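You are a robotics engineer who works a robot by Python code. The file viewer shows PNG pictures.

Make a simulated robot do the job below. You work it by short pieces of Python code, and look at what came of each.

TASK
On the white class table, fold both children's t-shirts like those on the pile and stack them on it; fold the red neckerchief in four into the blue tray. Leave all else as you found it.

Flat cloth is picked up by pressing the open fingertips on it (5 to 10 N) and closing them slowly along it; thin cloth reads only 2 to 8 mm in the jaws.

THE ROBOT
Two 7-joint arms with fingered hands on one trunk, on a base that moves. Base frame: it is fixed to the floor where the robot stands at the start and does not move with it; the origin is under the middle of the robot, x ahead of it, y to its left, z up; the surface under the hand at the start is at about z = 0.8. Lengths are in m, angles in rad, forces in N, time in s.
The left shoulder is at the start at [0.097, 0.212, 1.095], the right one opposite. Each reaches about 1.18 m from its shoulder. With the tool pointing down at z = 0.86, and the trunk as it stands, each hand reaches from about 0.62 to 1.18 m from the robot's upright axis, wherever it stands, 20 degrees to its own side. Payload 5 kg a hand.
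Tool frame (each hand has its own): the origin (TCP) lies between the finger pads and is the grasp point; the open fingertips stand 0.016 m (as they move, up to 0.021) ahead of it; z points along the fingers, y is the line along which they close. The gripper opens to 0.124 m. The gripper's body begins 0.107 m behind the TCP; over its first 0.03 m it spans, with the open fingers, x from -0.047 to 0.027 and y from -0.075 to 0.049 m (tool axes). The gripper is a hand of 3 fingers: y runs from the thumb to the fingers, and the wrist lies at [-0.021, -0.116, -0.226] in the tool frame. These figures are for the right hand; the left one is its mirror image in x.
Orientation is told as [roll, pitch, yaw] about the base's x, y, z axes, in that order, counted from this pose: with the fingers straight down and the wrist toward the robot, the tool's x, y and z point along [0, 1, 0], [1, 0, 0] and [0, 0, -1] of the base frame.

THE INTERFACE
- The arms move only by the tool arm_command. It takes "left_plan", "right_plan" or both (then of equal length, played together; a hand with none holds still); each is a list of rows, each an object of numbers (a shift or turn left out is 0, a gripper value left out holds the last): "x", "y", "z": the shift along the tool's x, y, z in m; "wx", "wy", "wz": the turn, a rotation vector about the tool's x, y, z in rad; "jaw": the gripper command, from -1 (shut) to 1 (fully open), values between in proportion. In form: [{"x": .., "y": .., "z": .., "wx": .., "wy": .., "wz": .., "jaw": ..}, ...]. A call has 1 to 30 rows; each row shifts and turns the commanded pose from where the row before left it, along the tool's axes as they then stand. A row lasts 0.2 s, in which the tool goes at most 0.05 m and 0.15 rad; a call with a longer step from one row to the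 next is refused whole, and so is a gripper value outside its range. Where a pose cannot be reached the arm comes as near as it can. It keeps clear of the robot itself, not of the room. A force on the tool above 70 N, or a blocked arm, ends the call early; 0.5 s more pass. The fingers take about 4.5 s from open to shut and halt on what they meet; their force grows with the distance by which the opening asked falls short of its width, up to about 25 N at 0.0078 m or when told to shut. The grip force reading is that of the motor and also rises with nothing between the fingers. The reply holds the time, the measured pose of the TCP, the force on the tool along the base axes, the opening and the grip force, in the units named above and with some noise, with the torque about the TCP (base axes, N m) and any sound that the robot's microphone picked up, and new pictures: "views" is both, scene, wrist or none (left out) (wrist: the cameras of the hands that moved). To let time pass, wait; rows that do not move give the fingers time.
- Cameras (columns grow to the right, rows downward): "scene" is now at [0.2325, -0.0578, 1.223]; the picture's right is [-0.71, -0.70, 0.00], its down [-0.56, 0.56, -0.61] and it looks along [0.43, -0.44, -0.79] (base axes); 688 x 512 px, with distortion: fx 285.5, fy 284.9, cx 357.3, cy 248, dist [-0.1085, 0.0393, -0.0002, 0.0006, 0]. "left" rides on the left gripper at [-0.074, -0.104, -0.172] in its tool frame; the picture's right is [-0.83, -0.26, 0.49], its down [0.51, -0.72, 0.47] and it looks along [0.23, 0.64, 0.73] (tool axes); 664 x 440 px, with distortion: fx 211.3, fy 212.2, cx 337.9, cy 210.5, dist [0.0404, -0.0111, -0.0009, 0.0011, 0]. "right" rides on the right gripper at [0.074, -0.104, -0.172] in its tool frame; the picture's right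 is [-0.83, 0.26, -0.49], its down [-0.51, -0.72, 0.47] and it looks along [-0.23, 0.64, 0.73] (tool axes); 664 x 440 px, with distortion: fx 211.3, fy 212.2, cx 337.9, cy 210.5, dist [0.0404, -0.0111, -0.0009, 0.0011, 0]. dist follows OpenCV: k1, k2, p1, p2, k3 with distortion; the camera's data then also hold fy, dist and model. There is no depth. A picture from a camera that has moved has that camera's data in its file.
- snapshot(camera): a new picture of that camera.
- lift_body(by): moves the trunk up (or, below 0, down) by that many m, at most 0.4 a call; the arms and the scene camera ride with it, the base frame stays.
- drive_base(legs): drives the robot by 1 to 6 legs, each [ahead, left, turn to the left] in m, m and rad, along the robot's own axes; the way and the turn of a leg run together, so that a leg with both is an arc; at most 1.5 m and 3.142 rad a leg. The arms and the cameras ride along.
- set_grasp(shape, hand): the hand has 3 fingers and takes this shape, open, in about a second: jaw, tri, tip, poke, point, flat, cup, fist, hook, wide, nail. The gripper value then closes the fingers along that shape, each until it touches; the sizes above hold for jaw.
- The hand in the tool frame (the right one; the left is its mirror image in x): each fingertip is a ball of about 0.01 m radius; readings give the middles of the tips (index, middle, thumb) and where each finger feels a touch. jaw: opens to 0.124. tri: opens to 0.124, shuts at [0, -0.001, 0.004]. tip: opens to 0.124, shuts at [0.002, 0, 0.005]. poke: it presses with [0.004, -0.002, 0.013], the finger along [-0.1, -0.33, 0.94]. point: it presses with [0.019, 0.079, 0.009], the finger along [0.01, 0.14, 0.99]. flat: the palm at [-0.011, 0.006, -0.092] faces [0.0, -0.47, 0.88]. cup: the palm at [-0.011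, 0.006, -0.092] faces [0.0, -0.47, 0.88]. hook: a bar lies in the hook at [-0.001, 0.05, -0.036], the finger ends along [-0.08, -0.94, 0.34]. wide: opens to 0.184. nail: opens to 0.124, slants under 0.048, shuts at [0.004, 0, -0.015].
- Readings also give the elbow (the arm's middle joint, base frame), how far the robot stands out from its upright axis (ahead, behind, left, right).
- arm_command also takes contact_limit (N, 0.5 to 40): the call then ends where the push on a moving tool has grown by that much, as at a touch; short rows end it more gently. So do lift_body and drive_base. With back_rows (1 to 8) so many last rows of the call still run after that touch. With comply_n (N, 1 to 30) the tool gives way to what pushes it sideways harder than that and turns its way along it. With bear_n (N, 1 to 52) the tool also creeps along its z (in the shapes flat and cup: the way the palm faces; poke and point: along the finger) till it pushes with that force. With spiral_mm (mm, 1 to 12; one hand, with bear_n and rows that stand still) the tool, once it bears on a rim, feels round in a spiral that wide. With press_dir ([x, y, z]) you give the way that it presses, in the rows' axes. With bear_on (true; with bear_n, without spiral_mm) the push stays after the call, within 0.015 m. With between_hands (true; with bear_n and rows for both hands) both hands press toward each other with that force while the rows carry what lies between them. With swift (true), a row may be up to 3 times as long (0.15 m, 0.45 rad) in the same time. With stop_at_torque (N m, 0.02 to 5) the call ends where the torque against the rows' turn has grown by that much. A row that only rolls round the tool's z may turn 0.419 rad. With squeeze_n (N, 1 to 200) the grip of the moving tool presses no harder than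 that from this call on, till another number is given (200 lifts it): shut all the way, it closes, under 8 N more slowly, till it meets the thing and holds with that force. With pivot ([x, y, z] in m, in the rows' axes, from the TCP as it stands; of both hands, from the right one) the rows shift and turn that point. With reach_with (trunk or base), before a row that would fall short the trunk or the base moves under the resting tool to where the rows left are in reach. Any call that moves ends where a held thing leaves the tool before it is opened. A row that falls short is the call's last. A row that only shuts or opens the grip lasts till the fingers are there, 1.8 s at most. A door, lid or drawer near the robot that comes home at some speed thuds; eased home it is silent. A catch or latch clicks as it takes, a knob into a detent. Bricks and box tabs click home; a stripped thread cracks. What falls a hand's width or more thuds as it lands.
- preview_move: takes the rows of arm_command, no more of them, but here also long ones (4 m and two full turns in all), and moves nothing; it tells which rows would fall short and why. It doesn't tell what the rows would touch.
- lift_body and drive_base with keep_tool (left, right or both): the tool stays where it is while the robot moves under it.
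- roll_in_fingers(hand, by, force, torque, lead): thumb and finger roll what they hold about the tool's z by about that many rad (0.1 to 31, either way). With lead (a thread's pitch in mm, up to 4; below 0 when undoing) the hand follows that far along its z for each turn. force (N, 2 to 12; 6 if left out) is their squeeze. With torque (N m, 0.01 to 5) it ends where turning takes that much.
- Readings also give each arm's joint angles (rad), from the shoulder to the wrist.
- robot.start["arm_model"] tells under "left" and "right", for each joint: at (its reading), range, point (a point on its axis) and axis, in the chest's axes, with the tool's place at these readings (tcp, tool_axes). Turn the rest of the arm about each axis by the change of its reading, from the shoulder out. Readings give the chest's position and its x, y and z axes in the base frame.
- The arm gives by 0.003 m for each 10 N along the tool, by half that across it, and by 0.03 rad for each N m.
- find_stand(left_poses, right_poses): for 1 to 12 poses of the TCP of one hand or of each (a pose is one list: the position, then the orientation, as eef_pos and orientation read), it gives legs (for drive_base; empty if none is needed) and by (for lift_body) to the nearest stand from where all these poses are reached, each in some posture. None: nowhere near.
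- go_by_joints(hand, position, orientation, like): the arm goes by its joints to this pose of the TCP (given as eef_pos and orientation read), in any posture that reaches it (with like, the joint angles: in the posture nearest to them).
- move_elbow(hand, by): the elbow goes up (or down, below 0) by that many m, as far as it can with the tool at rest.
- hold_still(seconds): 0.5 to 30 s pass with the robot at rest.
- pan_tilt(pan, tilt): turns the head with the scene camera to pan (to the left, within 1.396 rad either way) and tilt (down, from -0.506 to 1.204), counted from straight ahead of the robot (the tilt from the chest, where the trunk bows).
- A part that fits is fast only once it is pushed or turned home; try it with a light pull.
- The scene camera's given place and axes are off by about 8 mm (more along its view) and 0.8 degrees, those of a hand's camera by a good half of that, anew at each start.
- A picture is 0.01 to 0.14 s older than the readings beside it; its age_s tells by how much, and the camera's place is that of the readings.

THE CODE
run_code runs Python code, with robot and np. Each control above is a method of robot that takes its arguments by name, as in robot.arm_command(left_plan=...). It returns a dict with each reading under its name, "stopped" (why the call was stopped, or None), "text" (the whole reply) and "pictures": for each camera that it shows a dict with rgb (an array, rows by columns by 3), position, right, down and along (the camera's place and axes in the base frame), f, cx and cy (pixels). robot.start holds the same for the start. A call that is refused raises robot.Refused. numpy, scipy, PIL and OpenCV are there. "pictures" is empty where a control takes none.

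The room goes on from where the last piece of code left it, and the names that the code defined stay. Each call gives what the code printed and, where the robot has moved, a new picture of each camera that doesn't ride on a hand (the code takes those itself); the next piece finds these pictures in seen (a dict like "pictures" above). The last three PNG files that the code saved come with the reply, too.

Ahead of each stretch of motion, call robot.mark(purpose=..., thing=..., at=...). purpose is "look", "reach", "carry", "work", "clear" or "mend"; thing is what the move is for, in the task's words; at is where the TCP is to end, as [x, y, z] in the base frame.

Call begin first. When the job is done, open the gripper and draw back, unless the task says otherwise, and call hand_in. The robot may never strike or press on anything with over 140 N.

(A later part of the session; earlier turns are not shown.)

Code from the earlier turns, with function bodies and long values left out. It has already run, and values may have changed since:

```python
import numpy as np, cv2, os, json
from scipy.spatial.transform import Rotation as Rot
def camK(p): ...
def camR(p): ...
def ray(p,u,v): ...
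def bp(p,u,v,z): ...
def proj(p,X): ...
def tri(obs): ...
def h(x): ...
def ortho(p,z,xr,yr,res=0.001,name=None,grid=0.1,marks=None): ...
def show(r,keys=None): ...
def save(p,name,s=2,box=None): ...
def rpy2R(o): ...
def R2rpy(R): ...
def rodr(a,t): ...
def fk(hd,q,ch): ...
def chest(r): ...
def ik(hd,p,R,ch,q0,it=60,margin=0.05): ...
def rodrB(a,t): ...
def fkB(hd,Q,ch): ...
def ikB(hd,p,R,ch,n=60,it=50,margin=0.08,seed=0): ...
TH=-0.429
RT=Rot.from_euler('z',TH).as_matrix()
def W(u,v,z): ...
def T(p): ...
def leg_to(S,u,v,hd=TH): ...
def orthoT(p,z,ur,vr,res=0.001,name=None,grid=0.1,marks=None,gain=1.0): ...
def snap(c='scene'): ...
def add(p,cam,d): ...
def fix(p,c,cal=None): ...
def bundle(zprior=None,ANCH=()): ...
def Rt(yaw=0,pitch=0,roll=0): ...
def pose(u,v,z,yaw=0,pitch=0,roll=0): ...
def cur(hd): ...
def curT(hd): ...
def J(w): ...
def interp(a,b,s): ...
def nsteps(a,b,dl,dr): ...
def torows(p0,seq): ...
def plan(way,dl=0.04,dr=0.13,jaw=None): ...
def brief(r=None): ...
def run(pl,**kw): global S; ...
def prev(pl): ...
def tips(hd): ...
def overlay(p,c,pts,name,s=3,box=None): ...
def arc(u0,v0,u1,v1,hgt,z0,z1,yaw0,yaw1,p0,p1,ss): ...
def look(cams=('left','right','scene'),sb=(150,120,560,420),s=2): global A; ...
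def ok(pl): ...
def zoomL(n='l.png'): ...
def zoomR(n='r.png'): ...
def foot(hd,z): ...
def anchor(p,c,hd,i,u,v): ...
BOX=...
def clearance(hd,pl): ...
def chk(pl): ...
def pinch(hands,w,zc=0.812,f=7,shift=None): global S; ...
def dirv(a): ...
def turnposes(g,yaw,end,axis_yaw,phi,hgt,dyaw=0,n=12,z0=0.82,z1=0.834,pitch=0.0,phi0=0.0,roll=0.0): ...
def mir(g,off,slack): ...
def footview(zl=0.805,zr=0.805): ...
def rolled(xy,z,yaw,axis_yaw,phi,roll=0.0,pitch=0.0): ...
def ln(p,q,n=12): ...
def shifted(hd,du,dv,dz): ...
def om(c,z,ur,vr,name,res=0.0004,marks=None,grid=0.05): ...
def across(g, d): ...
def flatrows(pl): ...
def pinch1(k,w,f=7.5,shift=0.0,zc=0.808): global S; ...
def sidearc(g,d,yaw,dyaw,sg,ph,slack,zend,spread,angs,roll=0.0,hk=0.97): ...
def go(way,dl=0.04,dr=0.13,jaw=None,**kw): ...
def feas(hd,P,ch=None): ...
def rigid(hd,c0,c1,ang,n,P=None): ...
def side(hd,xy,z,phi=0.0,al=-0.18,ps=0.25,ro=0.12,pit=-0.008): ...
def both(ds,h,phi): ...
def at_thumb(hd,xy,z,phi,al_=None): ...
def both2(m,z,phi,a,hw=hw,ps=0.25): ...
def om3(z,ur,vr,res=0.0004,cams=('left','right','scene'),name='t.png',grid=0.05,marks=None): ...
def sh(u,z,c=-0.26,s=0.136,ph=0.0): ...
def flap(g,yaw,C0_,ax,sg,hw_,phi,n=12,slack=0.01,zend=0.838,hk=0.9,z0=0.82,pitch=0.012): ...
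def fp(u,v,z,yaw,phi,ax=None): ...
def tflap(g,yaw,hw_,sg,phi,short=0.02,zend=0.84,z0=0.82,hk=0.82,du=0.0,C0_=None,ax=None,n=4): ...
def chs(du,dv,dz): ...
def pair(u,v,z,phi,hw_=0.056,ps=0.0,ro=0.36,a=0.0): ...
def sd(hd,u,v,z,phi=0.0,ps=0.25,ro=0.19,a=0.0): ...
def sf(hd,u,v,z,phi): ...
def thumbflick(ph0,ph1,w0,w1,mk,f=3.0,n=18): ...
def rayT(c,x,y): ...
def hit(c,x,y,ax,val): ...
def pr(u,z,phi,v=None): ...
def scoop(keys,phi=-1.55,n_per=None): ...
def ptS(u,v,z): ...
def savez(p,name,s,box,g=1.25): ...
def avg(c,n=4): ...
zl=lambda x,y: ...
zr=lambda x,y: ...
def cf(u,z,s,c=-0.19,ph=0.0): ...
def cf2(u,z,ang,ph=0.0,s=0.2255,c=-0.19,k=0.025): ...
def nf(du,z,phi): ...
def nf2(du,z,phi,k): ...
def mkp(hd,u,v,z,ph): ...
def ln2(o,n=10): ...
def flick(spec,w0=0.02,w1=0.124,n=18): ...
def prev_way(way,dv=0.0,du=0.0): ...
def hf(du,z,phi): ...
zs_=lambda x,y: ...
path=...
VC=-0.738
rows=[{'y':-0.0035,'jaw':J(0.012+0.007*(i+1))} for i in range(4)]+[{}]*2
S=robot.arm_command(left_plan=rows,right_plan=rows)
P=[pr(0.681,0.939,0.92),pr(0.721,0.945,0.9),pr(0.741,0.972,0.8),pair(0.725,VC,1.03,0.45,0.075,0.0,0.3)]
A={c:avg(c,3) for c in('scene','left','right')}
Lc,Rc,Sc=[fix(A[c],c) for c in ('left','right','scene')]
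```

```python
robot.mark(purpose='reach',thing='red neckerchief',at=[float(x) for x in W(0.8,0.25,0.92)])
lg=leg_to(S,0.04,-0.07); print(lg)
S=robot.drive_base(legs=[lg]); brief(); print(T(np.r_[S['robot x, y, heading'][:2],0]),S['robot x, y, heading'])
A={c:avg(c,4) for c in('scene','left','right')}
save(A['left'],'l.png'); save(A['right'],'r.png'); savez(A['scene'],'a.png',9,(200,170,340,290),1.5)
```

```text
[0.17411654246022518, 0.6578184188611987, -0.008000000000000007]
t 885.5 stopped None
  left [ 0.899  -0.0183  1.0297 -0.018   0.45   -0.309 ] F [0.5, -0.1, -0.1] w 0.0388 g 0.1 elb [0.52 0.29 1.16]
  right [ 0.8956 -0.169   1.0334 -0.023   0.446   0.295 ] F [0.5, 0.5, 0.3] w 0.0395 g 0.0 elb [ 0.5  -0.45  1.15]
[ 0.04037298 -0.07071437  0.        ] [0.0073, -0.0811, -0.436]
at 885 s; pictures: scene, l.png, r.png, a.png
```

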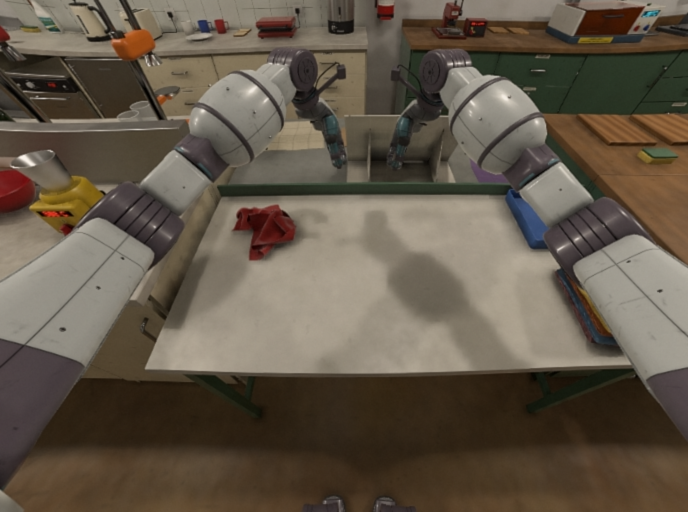

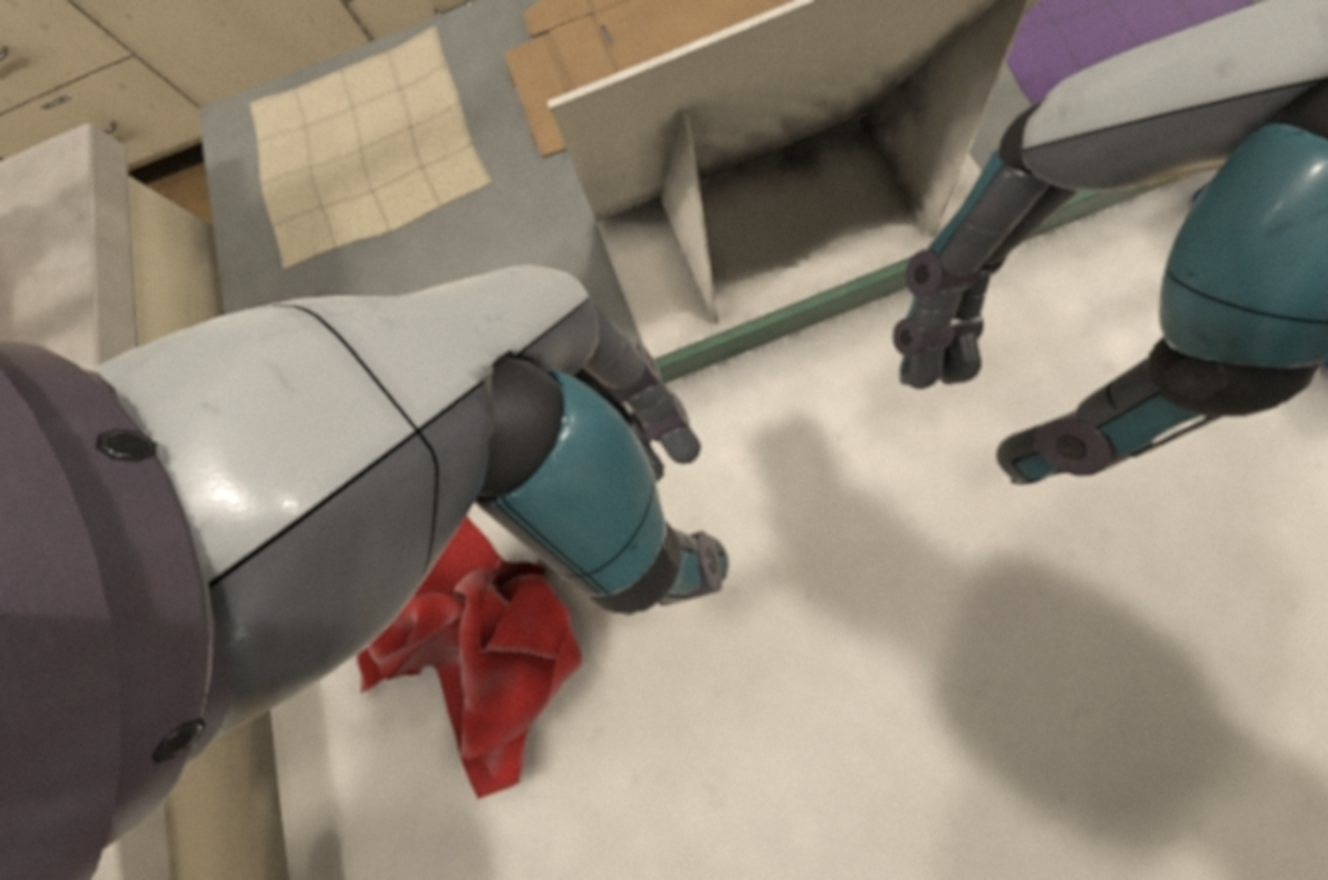

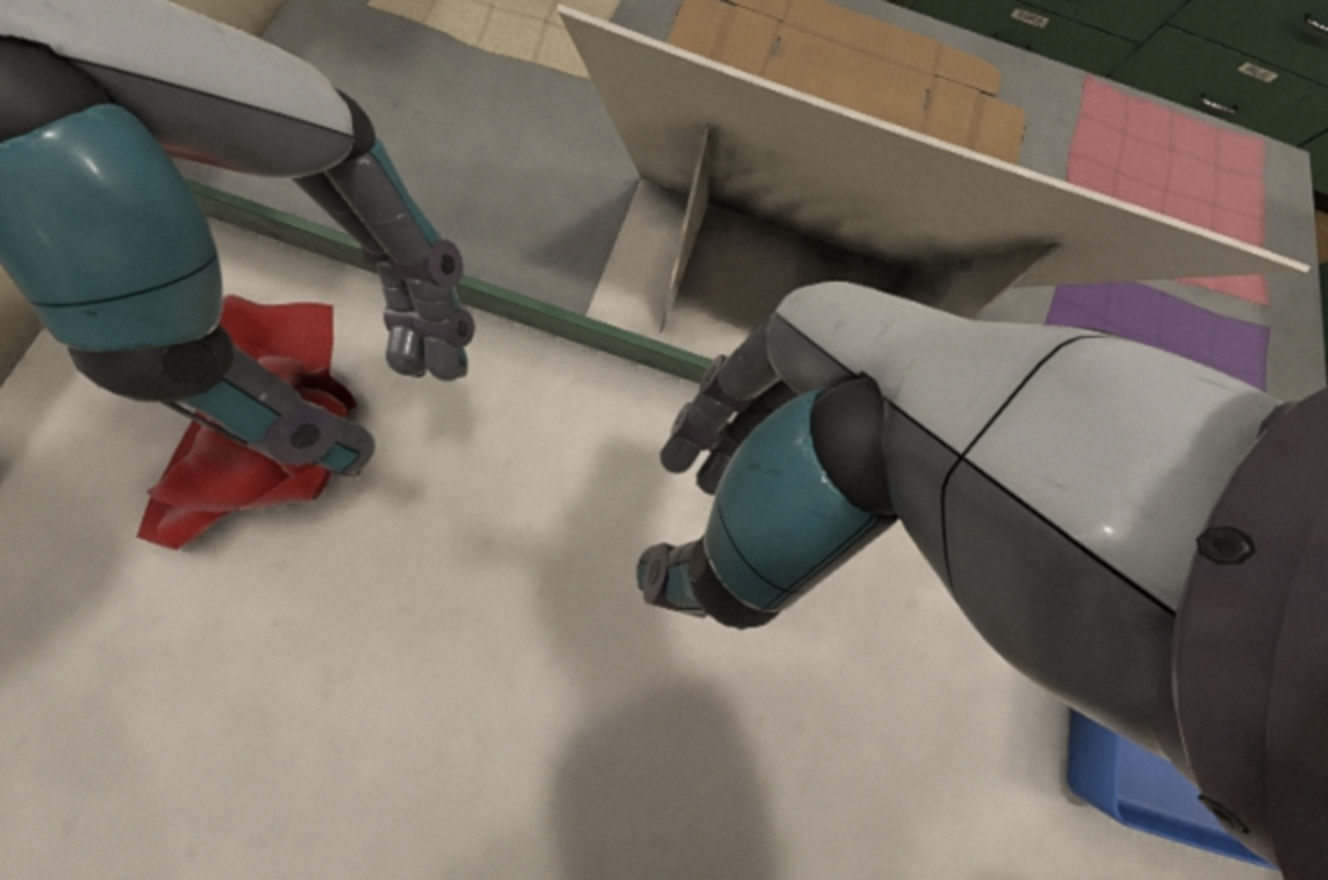

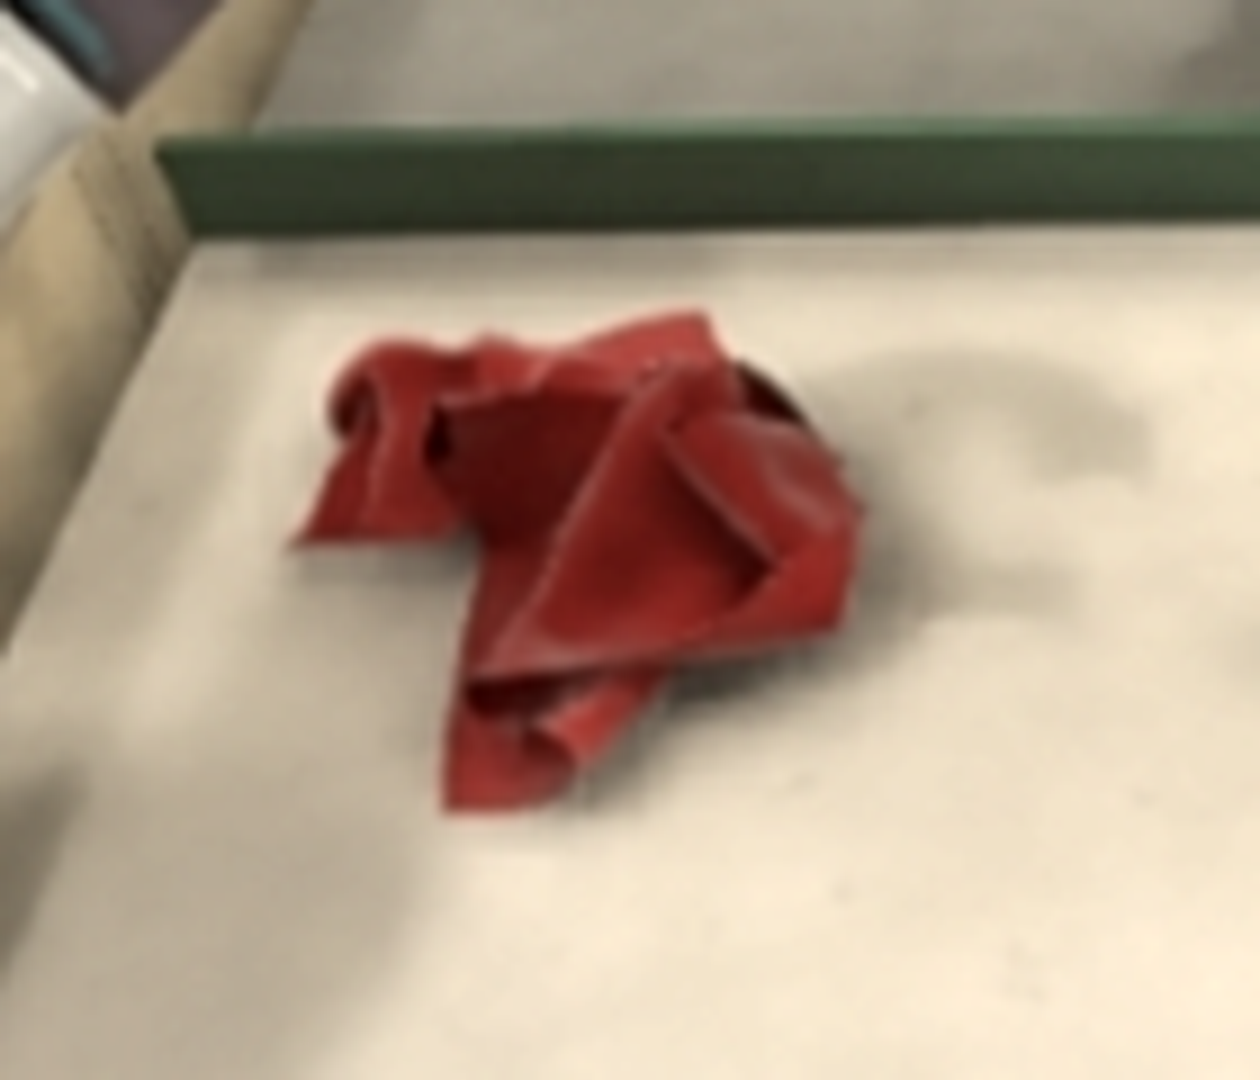

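```python
savez(A['left'],'l.png',7,(165,245,305,410),1.5); savez(A['right'],'r.png',7,(55,135,200,285),1.7)
Lc,Rc,Sc=[fix(A[c],c) for c in ('left','right','scene')]
zs_=lambda x,y:(Sc,200+x/9,170+y/9)
for nm,o in (('A',[(Lc,239.5,398),(Rc,68.5,268),zs_(445,808)]),('B',[(Lc,181.5,345.5),zs_(290,547)]),('C',[(Rc,166,153),zs_(705,315)]),('D',[(Lc,243.5,325),zs_(668,435)]),('A2',[(Lc,259.5,390),(Rc,89,274),zs_(580,765)])):
    X,e=tri(o); print(nm,T(X).round(3),e)
om3(0.81,(0.66,1.04),(0.08,0.42),0.00055)
```

```text
A [0.734 0.258 0.802] [0.0027, 0.0036, 0.0012]
B [0.853 0.347 0.802] [0.0007, 0.0007]
C [0.989 0.221 0.796] [0.0019, 0.0019]
D [0.852 0.191 0.858] [0.0019, 0.0019]
A2 [0.741 0.21  0.817] [0.0014, 0.0026, 0.0013]
at 885 s; pictures: l.png, r.png, t.png
```

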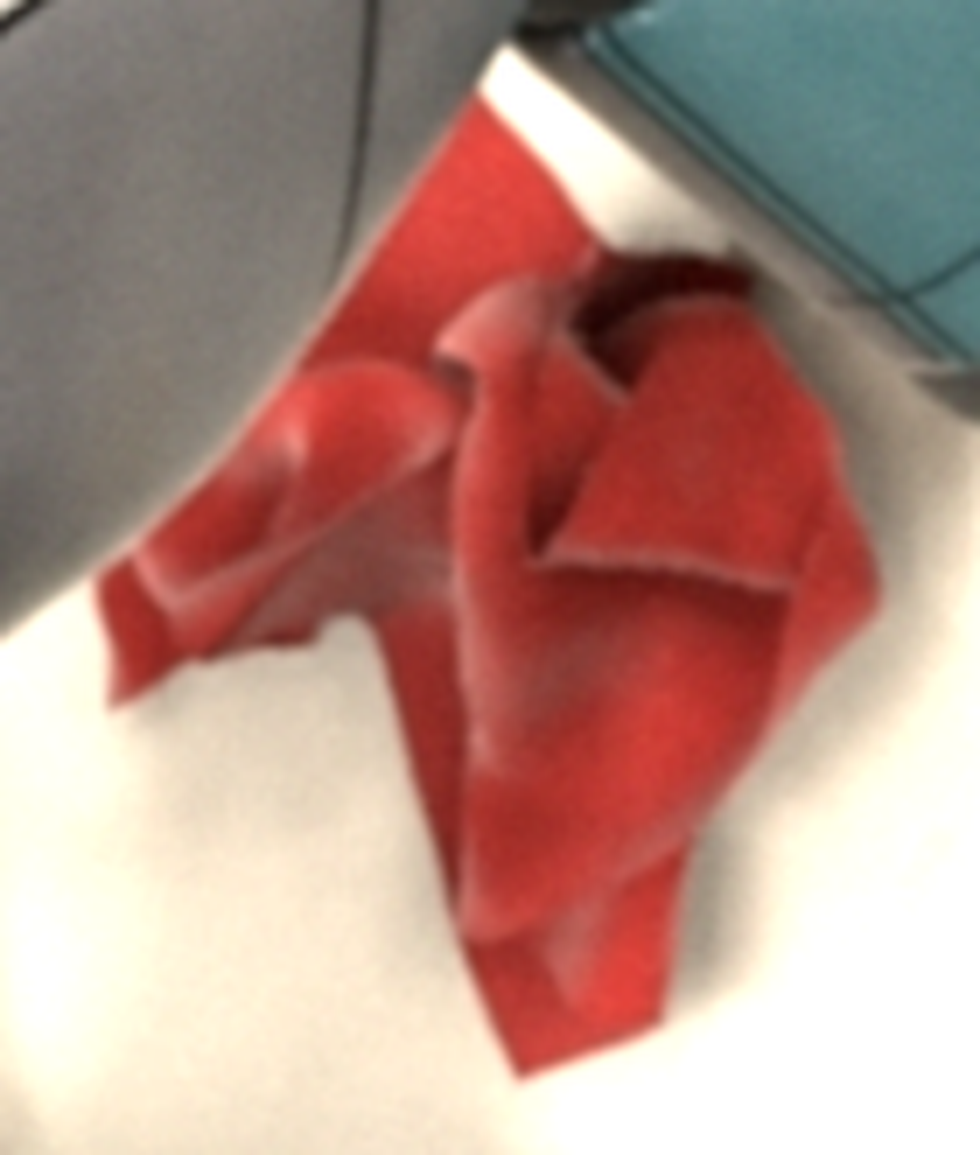

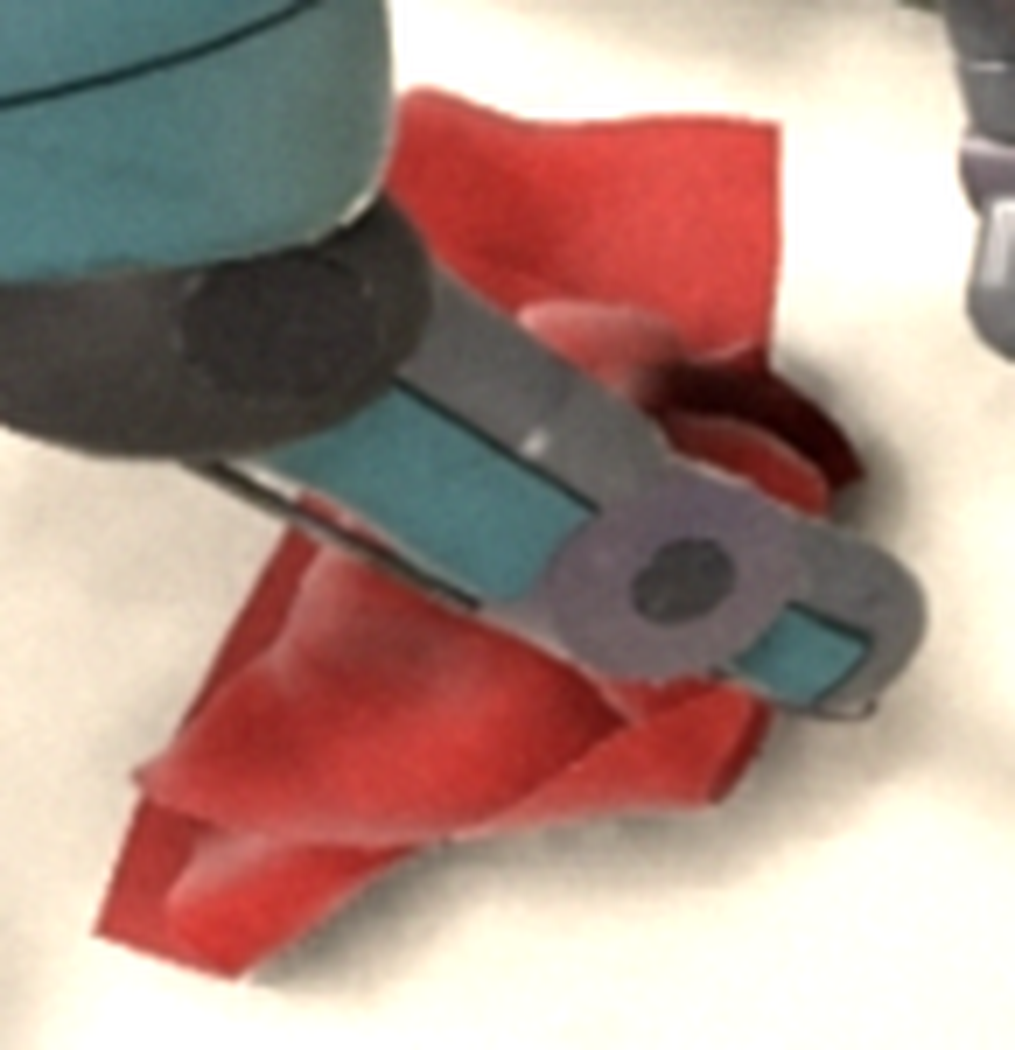

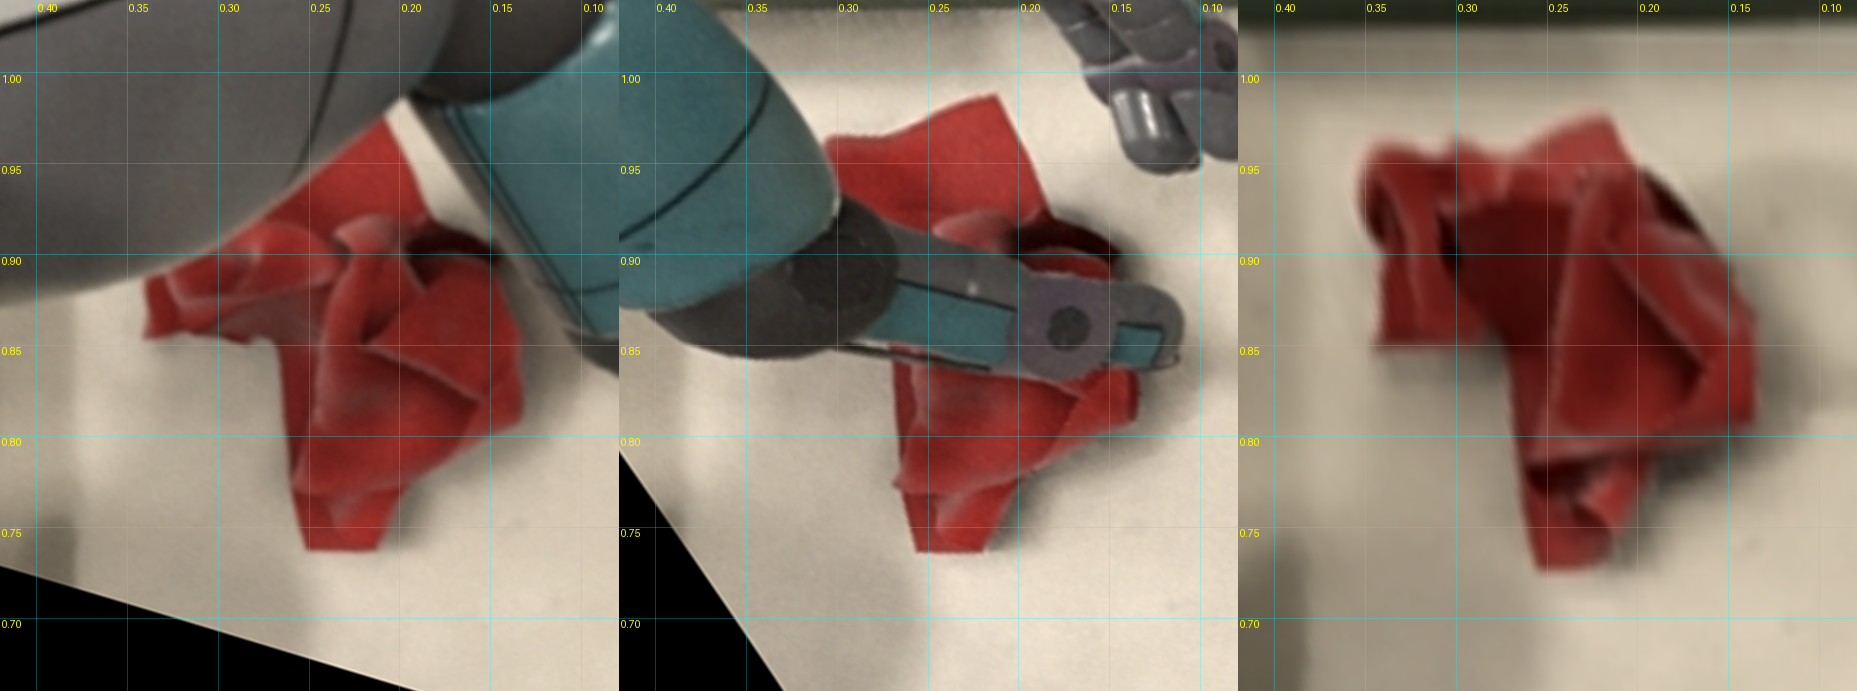

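```python
show(S,['stands','out','chest'])
ch0=chest(S); b0=T(np.r_[S['robot x, y, heading'][:2],0])
def chs(u,v,dz=0.0): return (np.array(ch0[0])+W(u-b0[0],v-b0[1],dz),ch0[1])
def rp(u,v,z,yaw,ru=0.0,rv=0.0):
    """pose with yaw, then turned about the table's u (ru) and v (rv) axes"""
    return (W(u,v,z),Rot.from_rotvec(RT@np.array([ru,rv,0])).as_matrix()@Rt(yaw,0.012,0))
for b in ((0.04,-0.07),(0.10,0.0),(0.14,0.04)):
    c=chs(*b); print(b,'R at C',[feas('right',rp(0.955,0.228,0.82,y),c) for y in (-0.3,0.0,0.3)],'L at B',[feas('left',rp(0.875,0.328,0.82,y),c) for y in (-0.78,-0.4)])
for b in ((0.04,-0.07),(-0.05,-0.1),(-0.12,-0.1)):
    c=chs(*b); print('base',b)
    for nm,v,z in (('hang',-0.02,1.22),('mid',-0.25,1.0),('end',-0.05,0.83)):
        print('  ',nm,'L',[feas('left',rp(0.545,v,z,-0.78,0,rv),c) for rv in (0,-0.4)],'R',[feas('right',rp(0.895,v,z,0.78,0,rv),c) for rv in (0,-0.4)])
```

```text
stands out [0.95, 0.26, 0.46, 0.46]
chest position [0.0319, -0.093, 1.3282]
chest axes [[0.8601, -0.4014, -0.3148], [0.4226, 0.9063, -0.001], [0.2857, -0.1322, 0.9492]]
(0.04, -0.07) R at C [None, None, None] L at B [(0.74, array([0.37, 0.39, 1.02])), (1.09, array([0.34, 0.47, 1.08]))]
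(0.1, 0.0) R at C [(0.23, array([ 0.58, -0.1 ,  1.16])), (0.31, array([ 0.57, -0.14,  1.11])), (0.37, array([ 0.59, -0.17,  1.16]))] L at B [(0.69, array([0.45, 0.58, 1.25])), (0.98, array([0.37, 0.56, 1.07]))]
(0.14, 0.04) R at C [(0.38, array([ 0.64, -0.13,  1.18])), (0.45, array([ 0.6 , -0.16,  1.08])), (0.51, array([ 0.64, -0.19,  1.17]))] L at B [(0.94, array([0.41, 0.6 , 1.08])), (0.83, array([0.45, 0.64, 1.21]))]
base (0.04, -0.07)
   hang L [(0.15, array([0.44, 0.45, 1.22])), None] R [(0.8, array([ 0.53, -0.44,  1.42])), (0.37, array([ 0.49, -0.26,  1.07]))]
   mid L [(0.36, array([0.5 , 0.27, 1.12])), (0.23, array([0.34, 0.19, 0.92]))] R [(0.89, array([ 0.45, -0.56,  1.17])), (0.87, array([ 0.39, -0.61,  1.16]))]
   end L [(0.31, array([0.47, 0.42, 1.28])), (0.22, array([0.46, 0.43, 1.22]))] R [(0.76, array([ 0.53, -0.43,  1.22])), (0.88, array([ 0.47, -0.48,  1.11]))]
base (-0.05, -0.1)
   hang L [(0.36, array([0.33, 0.46, 1.28])), (0.13, array([0.3 , 0.47, 1.23]))] R [(0.3, array([ 0.46, -0.25,  1.24])), (0.28, array([ 0.43, -0.25,  1.13]))]
   mid L [(0.51, array([0.45, 0.24, 1.41])), (0.36, array([0.36, 0.27, 1.05]))] R [(0.87, array([ 0.42, -0.5 ,  1.2 ])), (1.06, array([ 0.37, -0.58,  1.19]))]
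   end L [(0.5, array([0.29, 0.44, 1.12])), (0.38, array([0.36, 0.42, 1.24]))] R [(0.33, array([ 0.4 , -0.27,  1.08])), (0.7, array([ 0.43, -0.42,  1.15]))]
base (-0.12, -0.1)
   hang L [(0.54, array([0.27, 0.45, 1.35])), (0.3, array([0.24, 0.47, 1.27]))] R [None, (0.26, array([ 0.38, -0.24,  1.19]))]
   mid L [(0.69, array([0.36, 0.27, 1.2 ])), (0.51, array([0.39, 0.25, 1.36]))] R [(0.45, array([ 0.39, -0.35,  1.2 ])), (0.93, array([ 0.35, -0.53,  1.24]))]
   end L [(0.67, array([0.27, 0.42, 1.17])), (0.53, array([0.27, 0.43, 1.2 ]))] R [None, (0.41, array([ 0.33, -0.3 ,  1.07]))]
at 885 s; pictures: none, as the robot has not moved
```

```python
def chs2(u,v,dh=0.0,dz=0.0):
    Rz=Rot.from_rotvec([0,0,dh]).as_matrix(); o=W(b0[0],b0[1],0)
    return (W(u,v,dz)+Rz@(np.array(ch0[0])-o),Rz@ch0[1])
for b in ((0.08,-0.05,0.3),(0.08,-0.05,0.5),(0.05,-0.02,0.45),(0.10,-0.10,0.5),(0.0,-0.05,0.45)):
    c=chs2(*b); print(b,'R at C',[feas('right',rp(0.955,0.228,0.82,y),c) for y in (-0.3,0.1)],'L at B',[feas('left',rp(0.875,0.328,0.82,y),c) for y in (-0.78,)])
    for nm,v,z in (('hang',0.1,1.22),('mid',-0.12,1.0),('end',0.08,0.83)):
        print('     ',nm,'L',[feas('left',rp(0.57,v,z,-0.78,0,rv),c) for rv in (0,)],'R',[feas('right',rp(0.92,v,z,0.78,0,rv),c) for rv in (0,)])
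```

```text
(0.08, -0.05, 0.3) R at C [(0.5, array([ 0.6 , -0.13,  1.12])), (0.62, array([ 0.64, -0.17,  1.17]))] L at B [(0.86, array([0.37, 0.45, 1.09]))]
      hang L [(0.26, array([0.33, 0.56, 1.27]))] R [(0.82, array([ 0.63, -0.38,  1.42]))]
      mid L [(0.33, array([0.46, 0.42, 1.22]))] R [(0.86, array([ 0.54, -0.52,  1.17]))]
      end L [(0.4, array([0.26, 0.54, 1.1 ]))] R [(0.92, array([ 0.56, -0.35,  1.05]))]
(0.08, -0.05, 0.5) R at C [(0.57, array([ 0.65, -0.15,  1.11])), (0.82, array([ 0.66, -0.2 ,  1.12]))] L at B [(0.62, array([0.39, 0.43, 1.19]))]
      hang L [(0.36, array([0.31, 0.53, 1.23]))] R [(0.85, array([ 0.66, -0.39,  1.39]))]
      mid L [(0.43, array([0.43, 0.41, 1.29]))] R [(0.75, array([ 0.54, -0.52,  1.14]))]
      end L [(0.5, array([0.25, 0.53, 1.12]))] R [(0.99, array([ 0.59, -0.37,  1.05]))]
(0.05, -0.02, 0.45) R at C [(0.64, array([ 0.61, -0.13,  1.12])), (0.86, array([ 0.63, -0.18,  1.14]))] L at B [(0.6, array([0.39, 0.44, 1.19]))]
      hang L [(0.41, array([0.32, 0.54, 1.24]))] R [(0.85, array([ 0.62, -0.37,  1.39]))]
      mid L [(0.51, array([0.42, 0.41, 1.26]))] R [(0.87, array([ 0.54, -0.51,  1.3 ]))]
      end L [(0.54, array([0.26, 0.54, 1.11]))] R [(1.09, array([ 0.58, -0.36,  1.1 ]))]
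(0.1, -0.1, 0.5) R at C [(0.56, array([ 0.66, -0.16,  1.12])), (0.8, array([ 0.68, -0.21,  1.13]))] L at B [(0.68, array([0.39, 0.41, 1.19]))]
      hang L [(0.33, array([0.28, 0.51, 1.24]))] R [(0.82, array([ 0.69, -0.4 ,  1.41]))]
      mid L [(0.34, array([0.43, 0.39, 1.37]))] R [(0.7, array([ 0.6 , -0.58,  1.29]))]
      end L [(0.46, array([0.26, 0.52, 1.2 ]))] R [(0.98, array([ 0.62, -0.39,  1.05]))]
(0.0, -0.05, 0.45) R at C [(0.59, array([ 0.56, -0.08,  1.14])), (0.72, array([ 0.58, -0.14,  1.18]))] L at B [None]
      hang L [(0.54, array([0.26, 0.53, 1.3 ]))] R [(0.51, array([ 0.6 , -0.28,  1.23]))]
      mid L [(0.53, array([0.37, 0.39, 1.3 ]))] R [(0.73, array([ 0.5 , -0.44,  1.1 ]))]
      end L [(0.67, array([0.2 , 0.5 , 1.09]))] R [(1.09, array([ 0.55, -0.33,  1.12]))]
at 885 s; pictures: none, as the robot has not moved
```

```python
print('blender',[hit(Sc,x,y,2,z) for x,y,z in ((104,200,0.94),(95,185,1.03),(55,152,1.12),(60,232,0.93))],'guard',hit(Sc,188,121,2,1.12),hit(Sc,190,175,2,0.93))
bu,bv,dh=0.07,-0.035,0.38
Rz=Rot.from_rotvec([0,0,dh]).as_matrix()
for hd in ('left','right'):
    p,R=cur(hd); q,e,pts=ik(hd,p,R,ch0,np.array(S[hd+'_joint angles']),it=10,margin=0.0)
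    f=lambda X:T(W(bu,bv,0)+Rz@(np.array(X)-W(b0[0],b0[1],0))).round(3)
    print(hd,'elbow',f(pts[3]),'wrist',f(pts[5]),'palm',f(p+R@np.array([0,-0.02,-0.13])),'tcp',f(p))
c=chs2(bu,bv,dh); print(feas('right',rp(0.955,0.228,0.82,-0.1),c),feas('left',rp(0.875,0.328,0.82,-0.78),c))
save(A['scene'],'a.png',4,(0,60,260,330))
```

```text
blender [array([0.854, 0.715, 0.94 ]), array([0.808, 0.647, 1.03 ]), array([0.823, 0.693, 1.12 ]), array([0.727, 0.773, 0.93 ])] guard [0.977 0.411 1.12 ] [0.989 0.494 0.93 ]
left elbow [0.379 0.472 1.159] wrist [0.804 0.41  1.268] palm [0.867 0.382 1.15 ] tcp [0.848 0.332 1.03 ]
right elbow [ 0.636 -0.213  1.145] wrist [0.917 0.106 1.272] palm [0.947 0.168 1.154] tcp [0.901 0.191 1.033]
(0.7, array([ 0.63, -0.16,  1.13])) (0.77, array([0.4 , 0.47, 1.2 ]))
at 885 s; pictures: a.png
```

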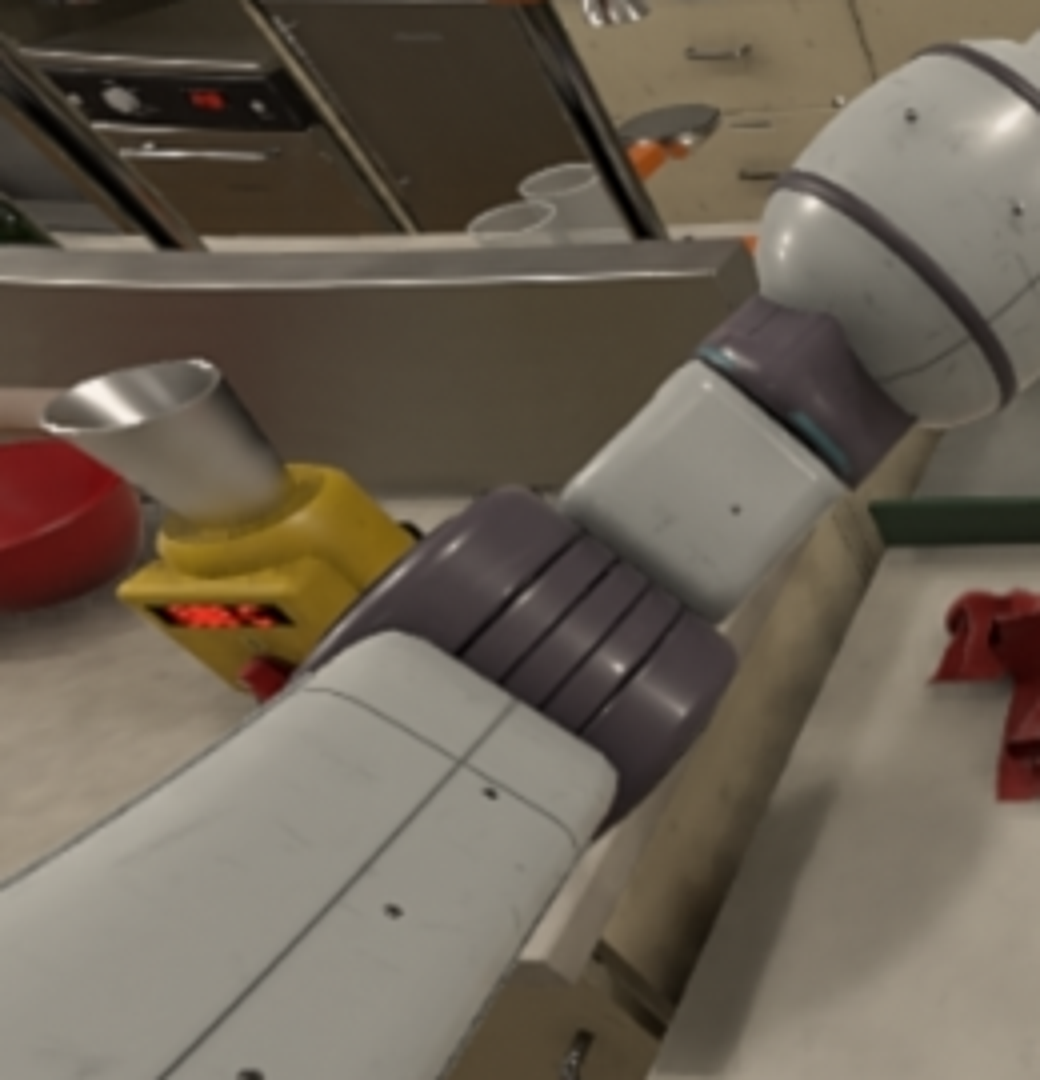

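```python
BOX.append(((0.68,0.92),(0.62,0.9),1.16,'blender'))
lg=leg_to(S,bu,bv,TH+dh); print(lg)
S=robot.drive_base(legs=[lg]); brief(); print(T(np.r_[S['robot x, y, heading'][:2],0]),S['robot x, y, heading'][2]-TH)
A={c:avg(c,4) for c in('scene','left','right')}
save(A['left'],'l.png'); save(A['right'],'r.png'); om3(0.808,(0.66,1.04),(0.08,0.42),0.00055)
```

```text
[0.03595943249074986, 0.029787129949095072, 0.387]
t 887.5 stopped None
  left [ 0.8458  0.3366  1.0294  0.37    0.45   -0.309 ] F [0.8, 0.1, -0.1] w 0.0388 g 0.1 elb [0.38 0.47 1.16]
  right [0.8996 0.1955 1.0334 0.365  0.447  0.296 ] F [0.8, 0.9, 0.6] w 0.0395 g 0.1 elb [ 0.64 -0.21  1.15]
[ 0.06913617 -0.03743421  0.        ] 0.372
at 888 s; pictures: scene, l.png, r.png, t.png
```

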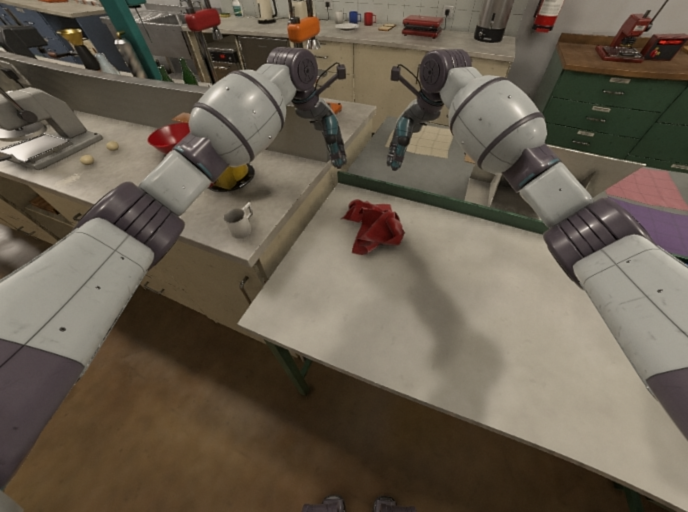

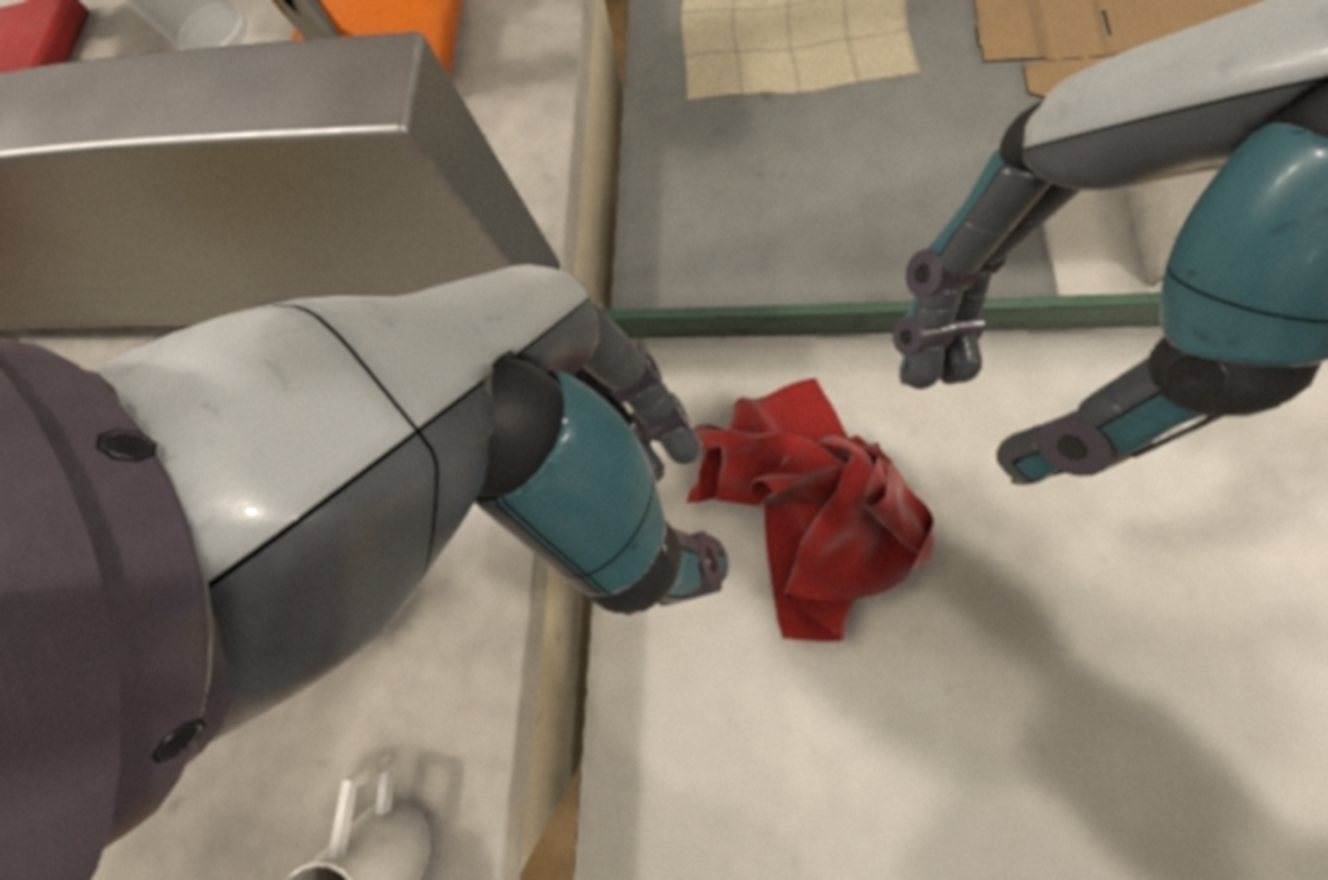

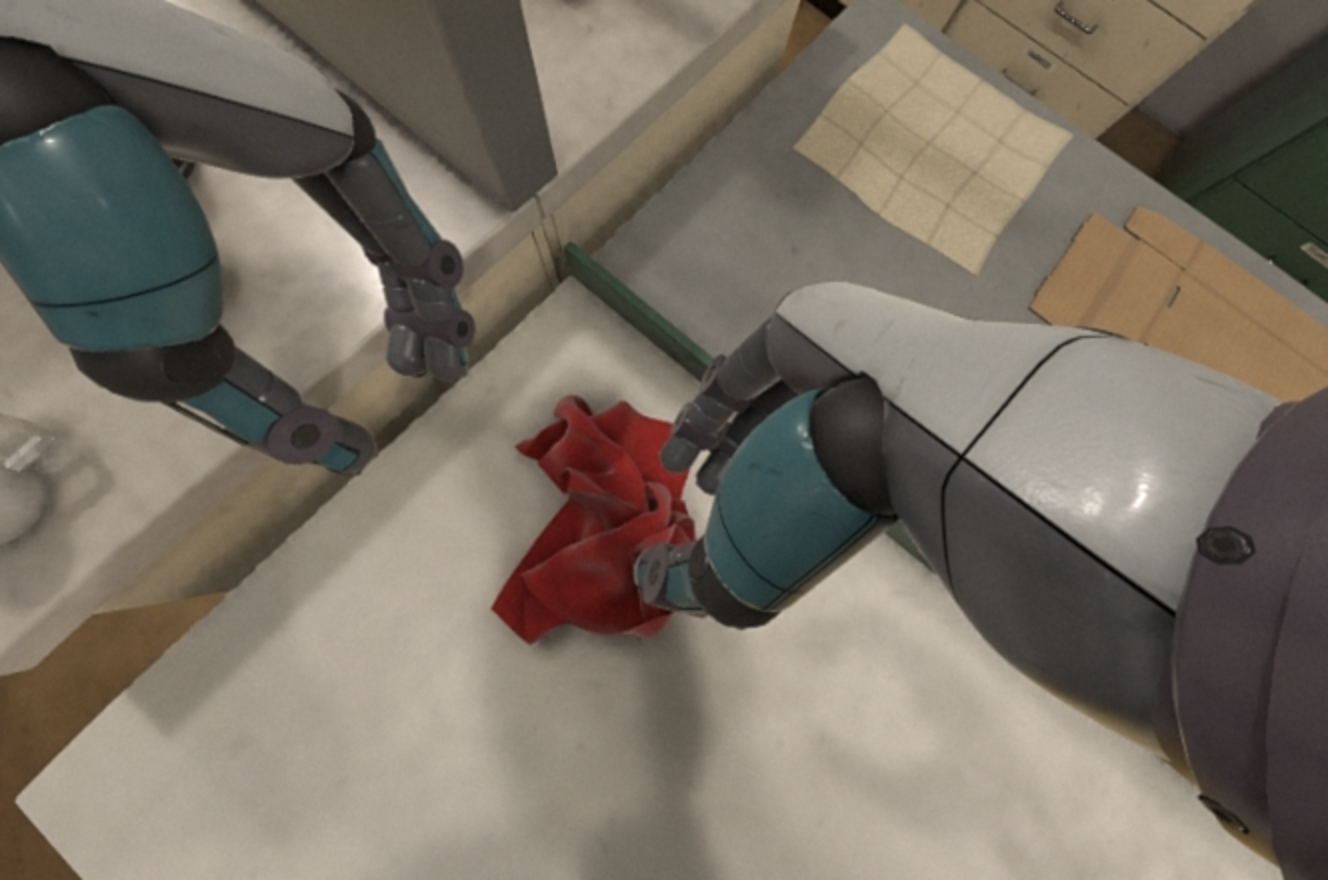

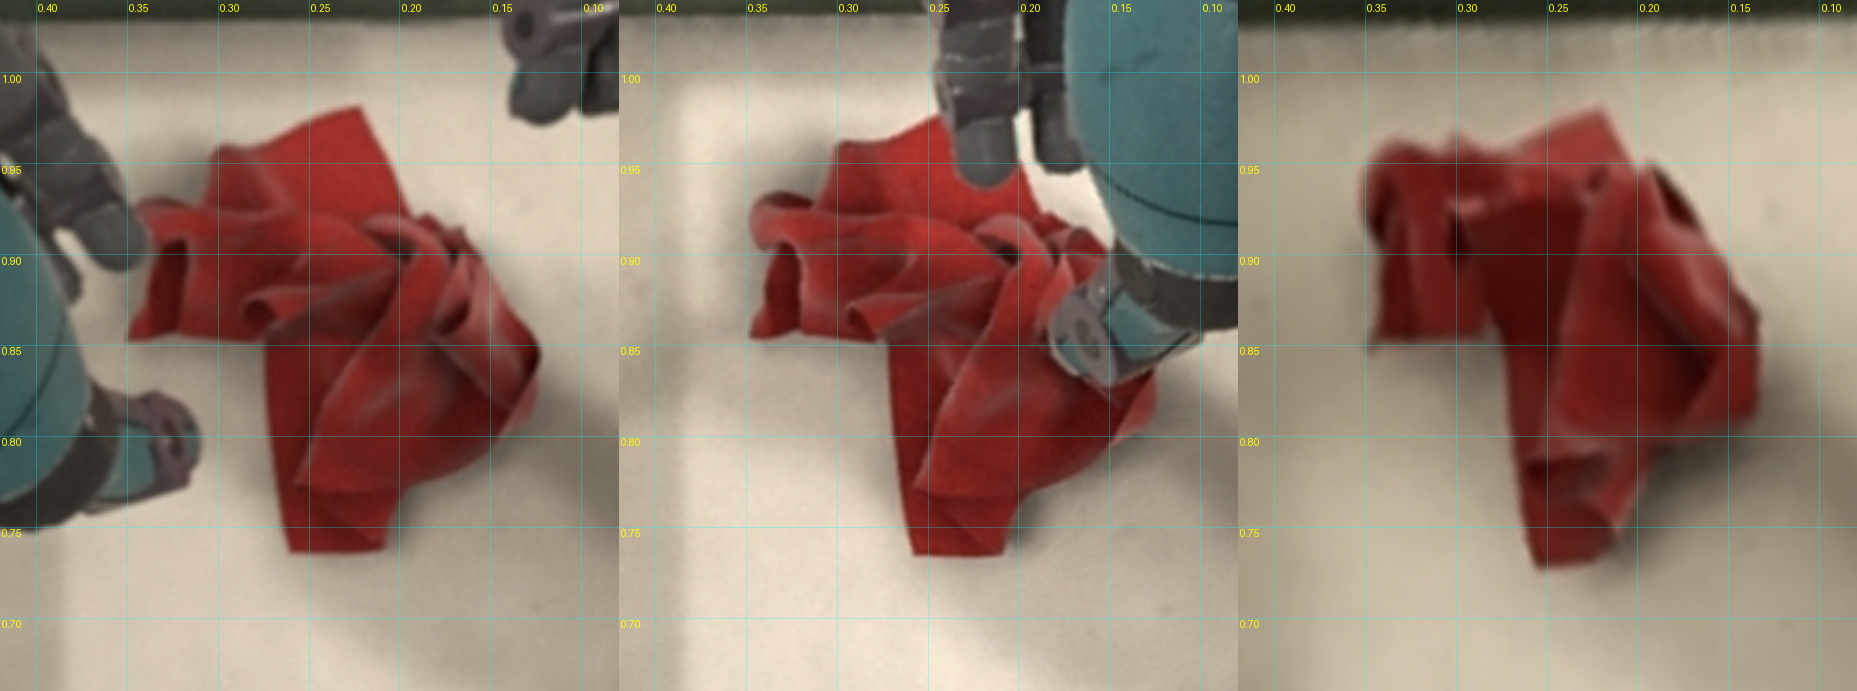

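```python
A={c:avg(c,8) for c in('scene','left','right')}
savez(A['left'],'l.png',8,(330,180,480,330),1.8); savez(A['right'],'r.png',8,(235,185,365,330),2.0); savez(A['scene'],'a.png',14,(332,190,412,262),2.0)
```

```text
at 888 s; pictures: l.png, r.png, a.png
```

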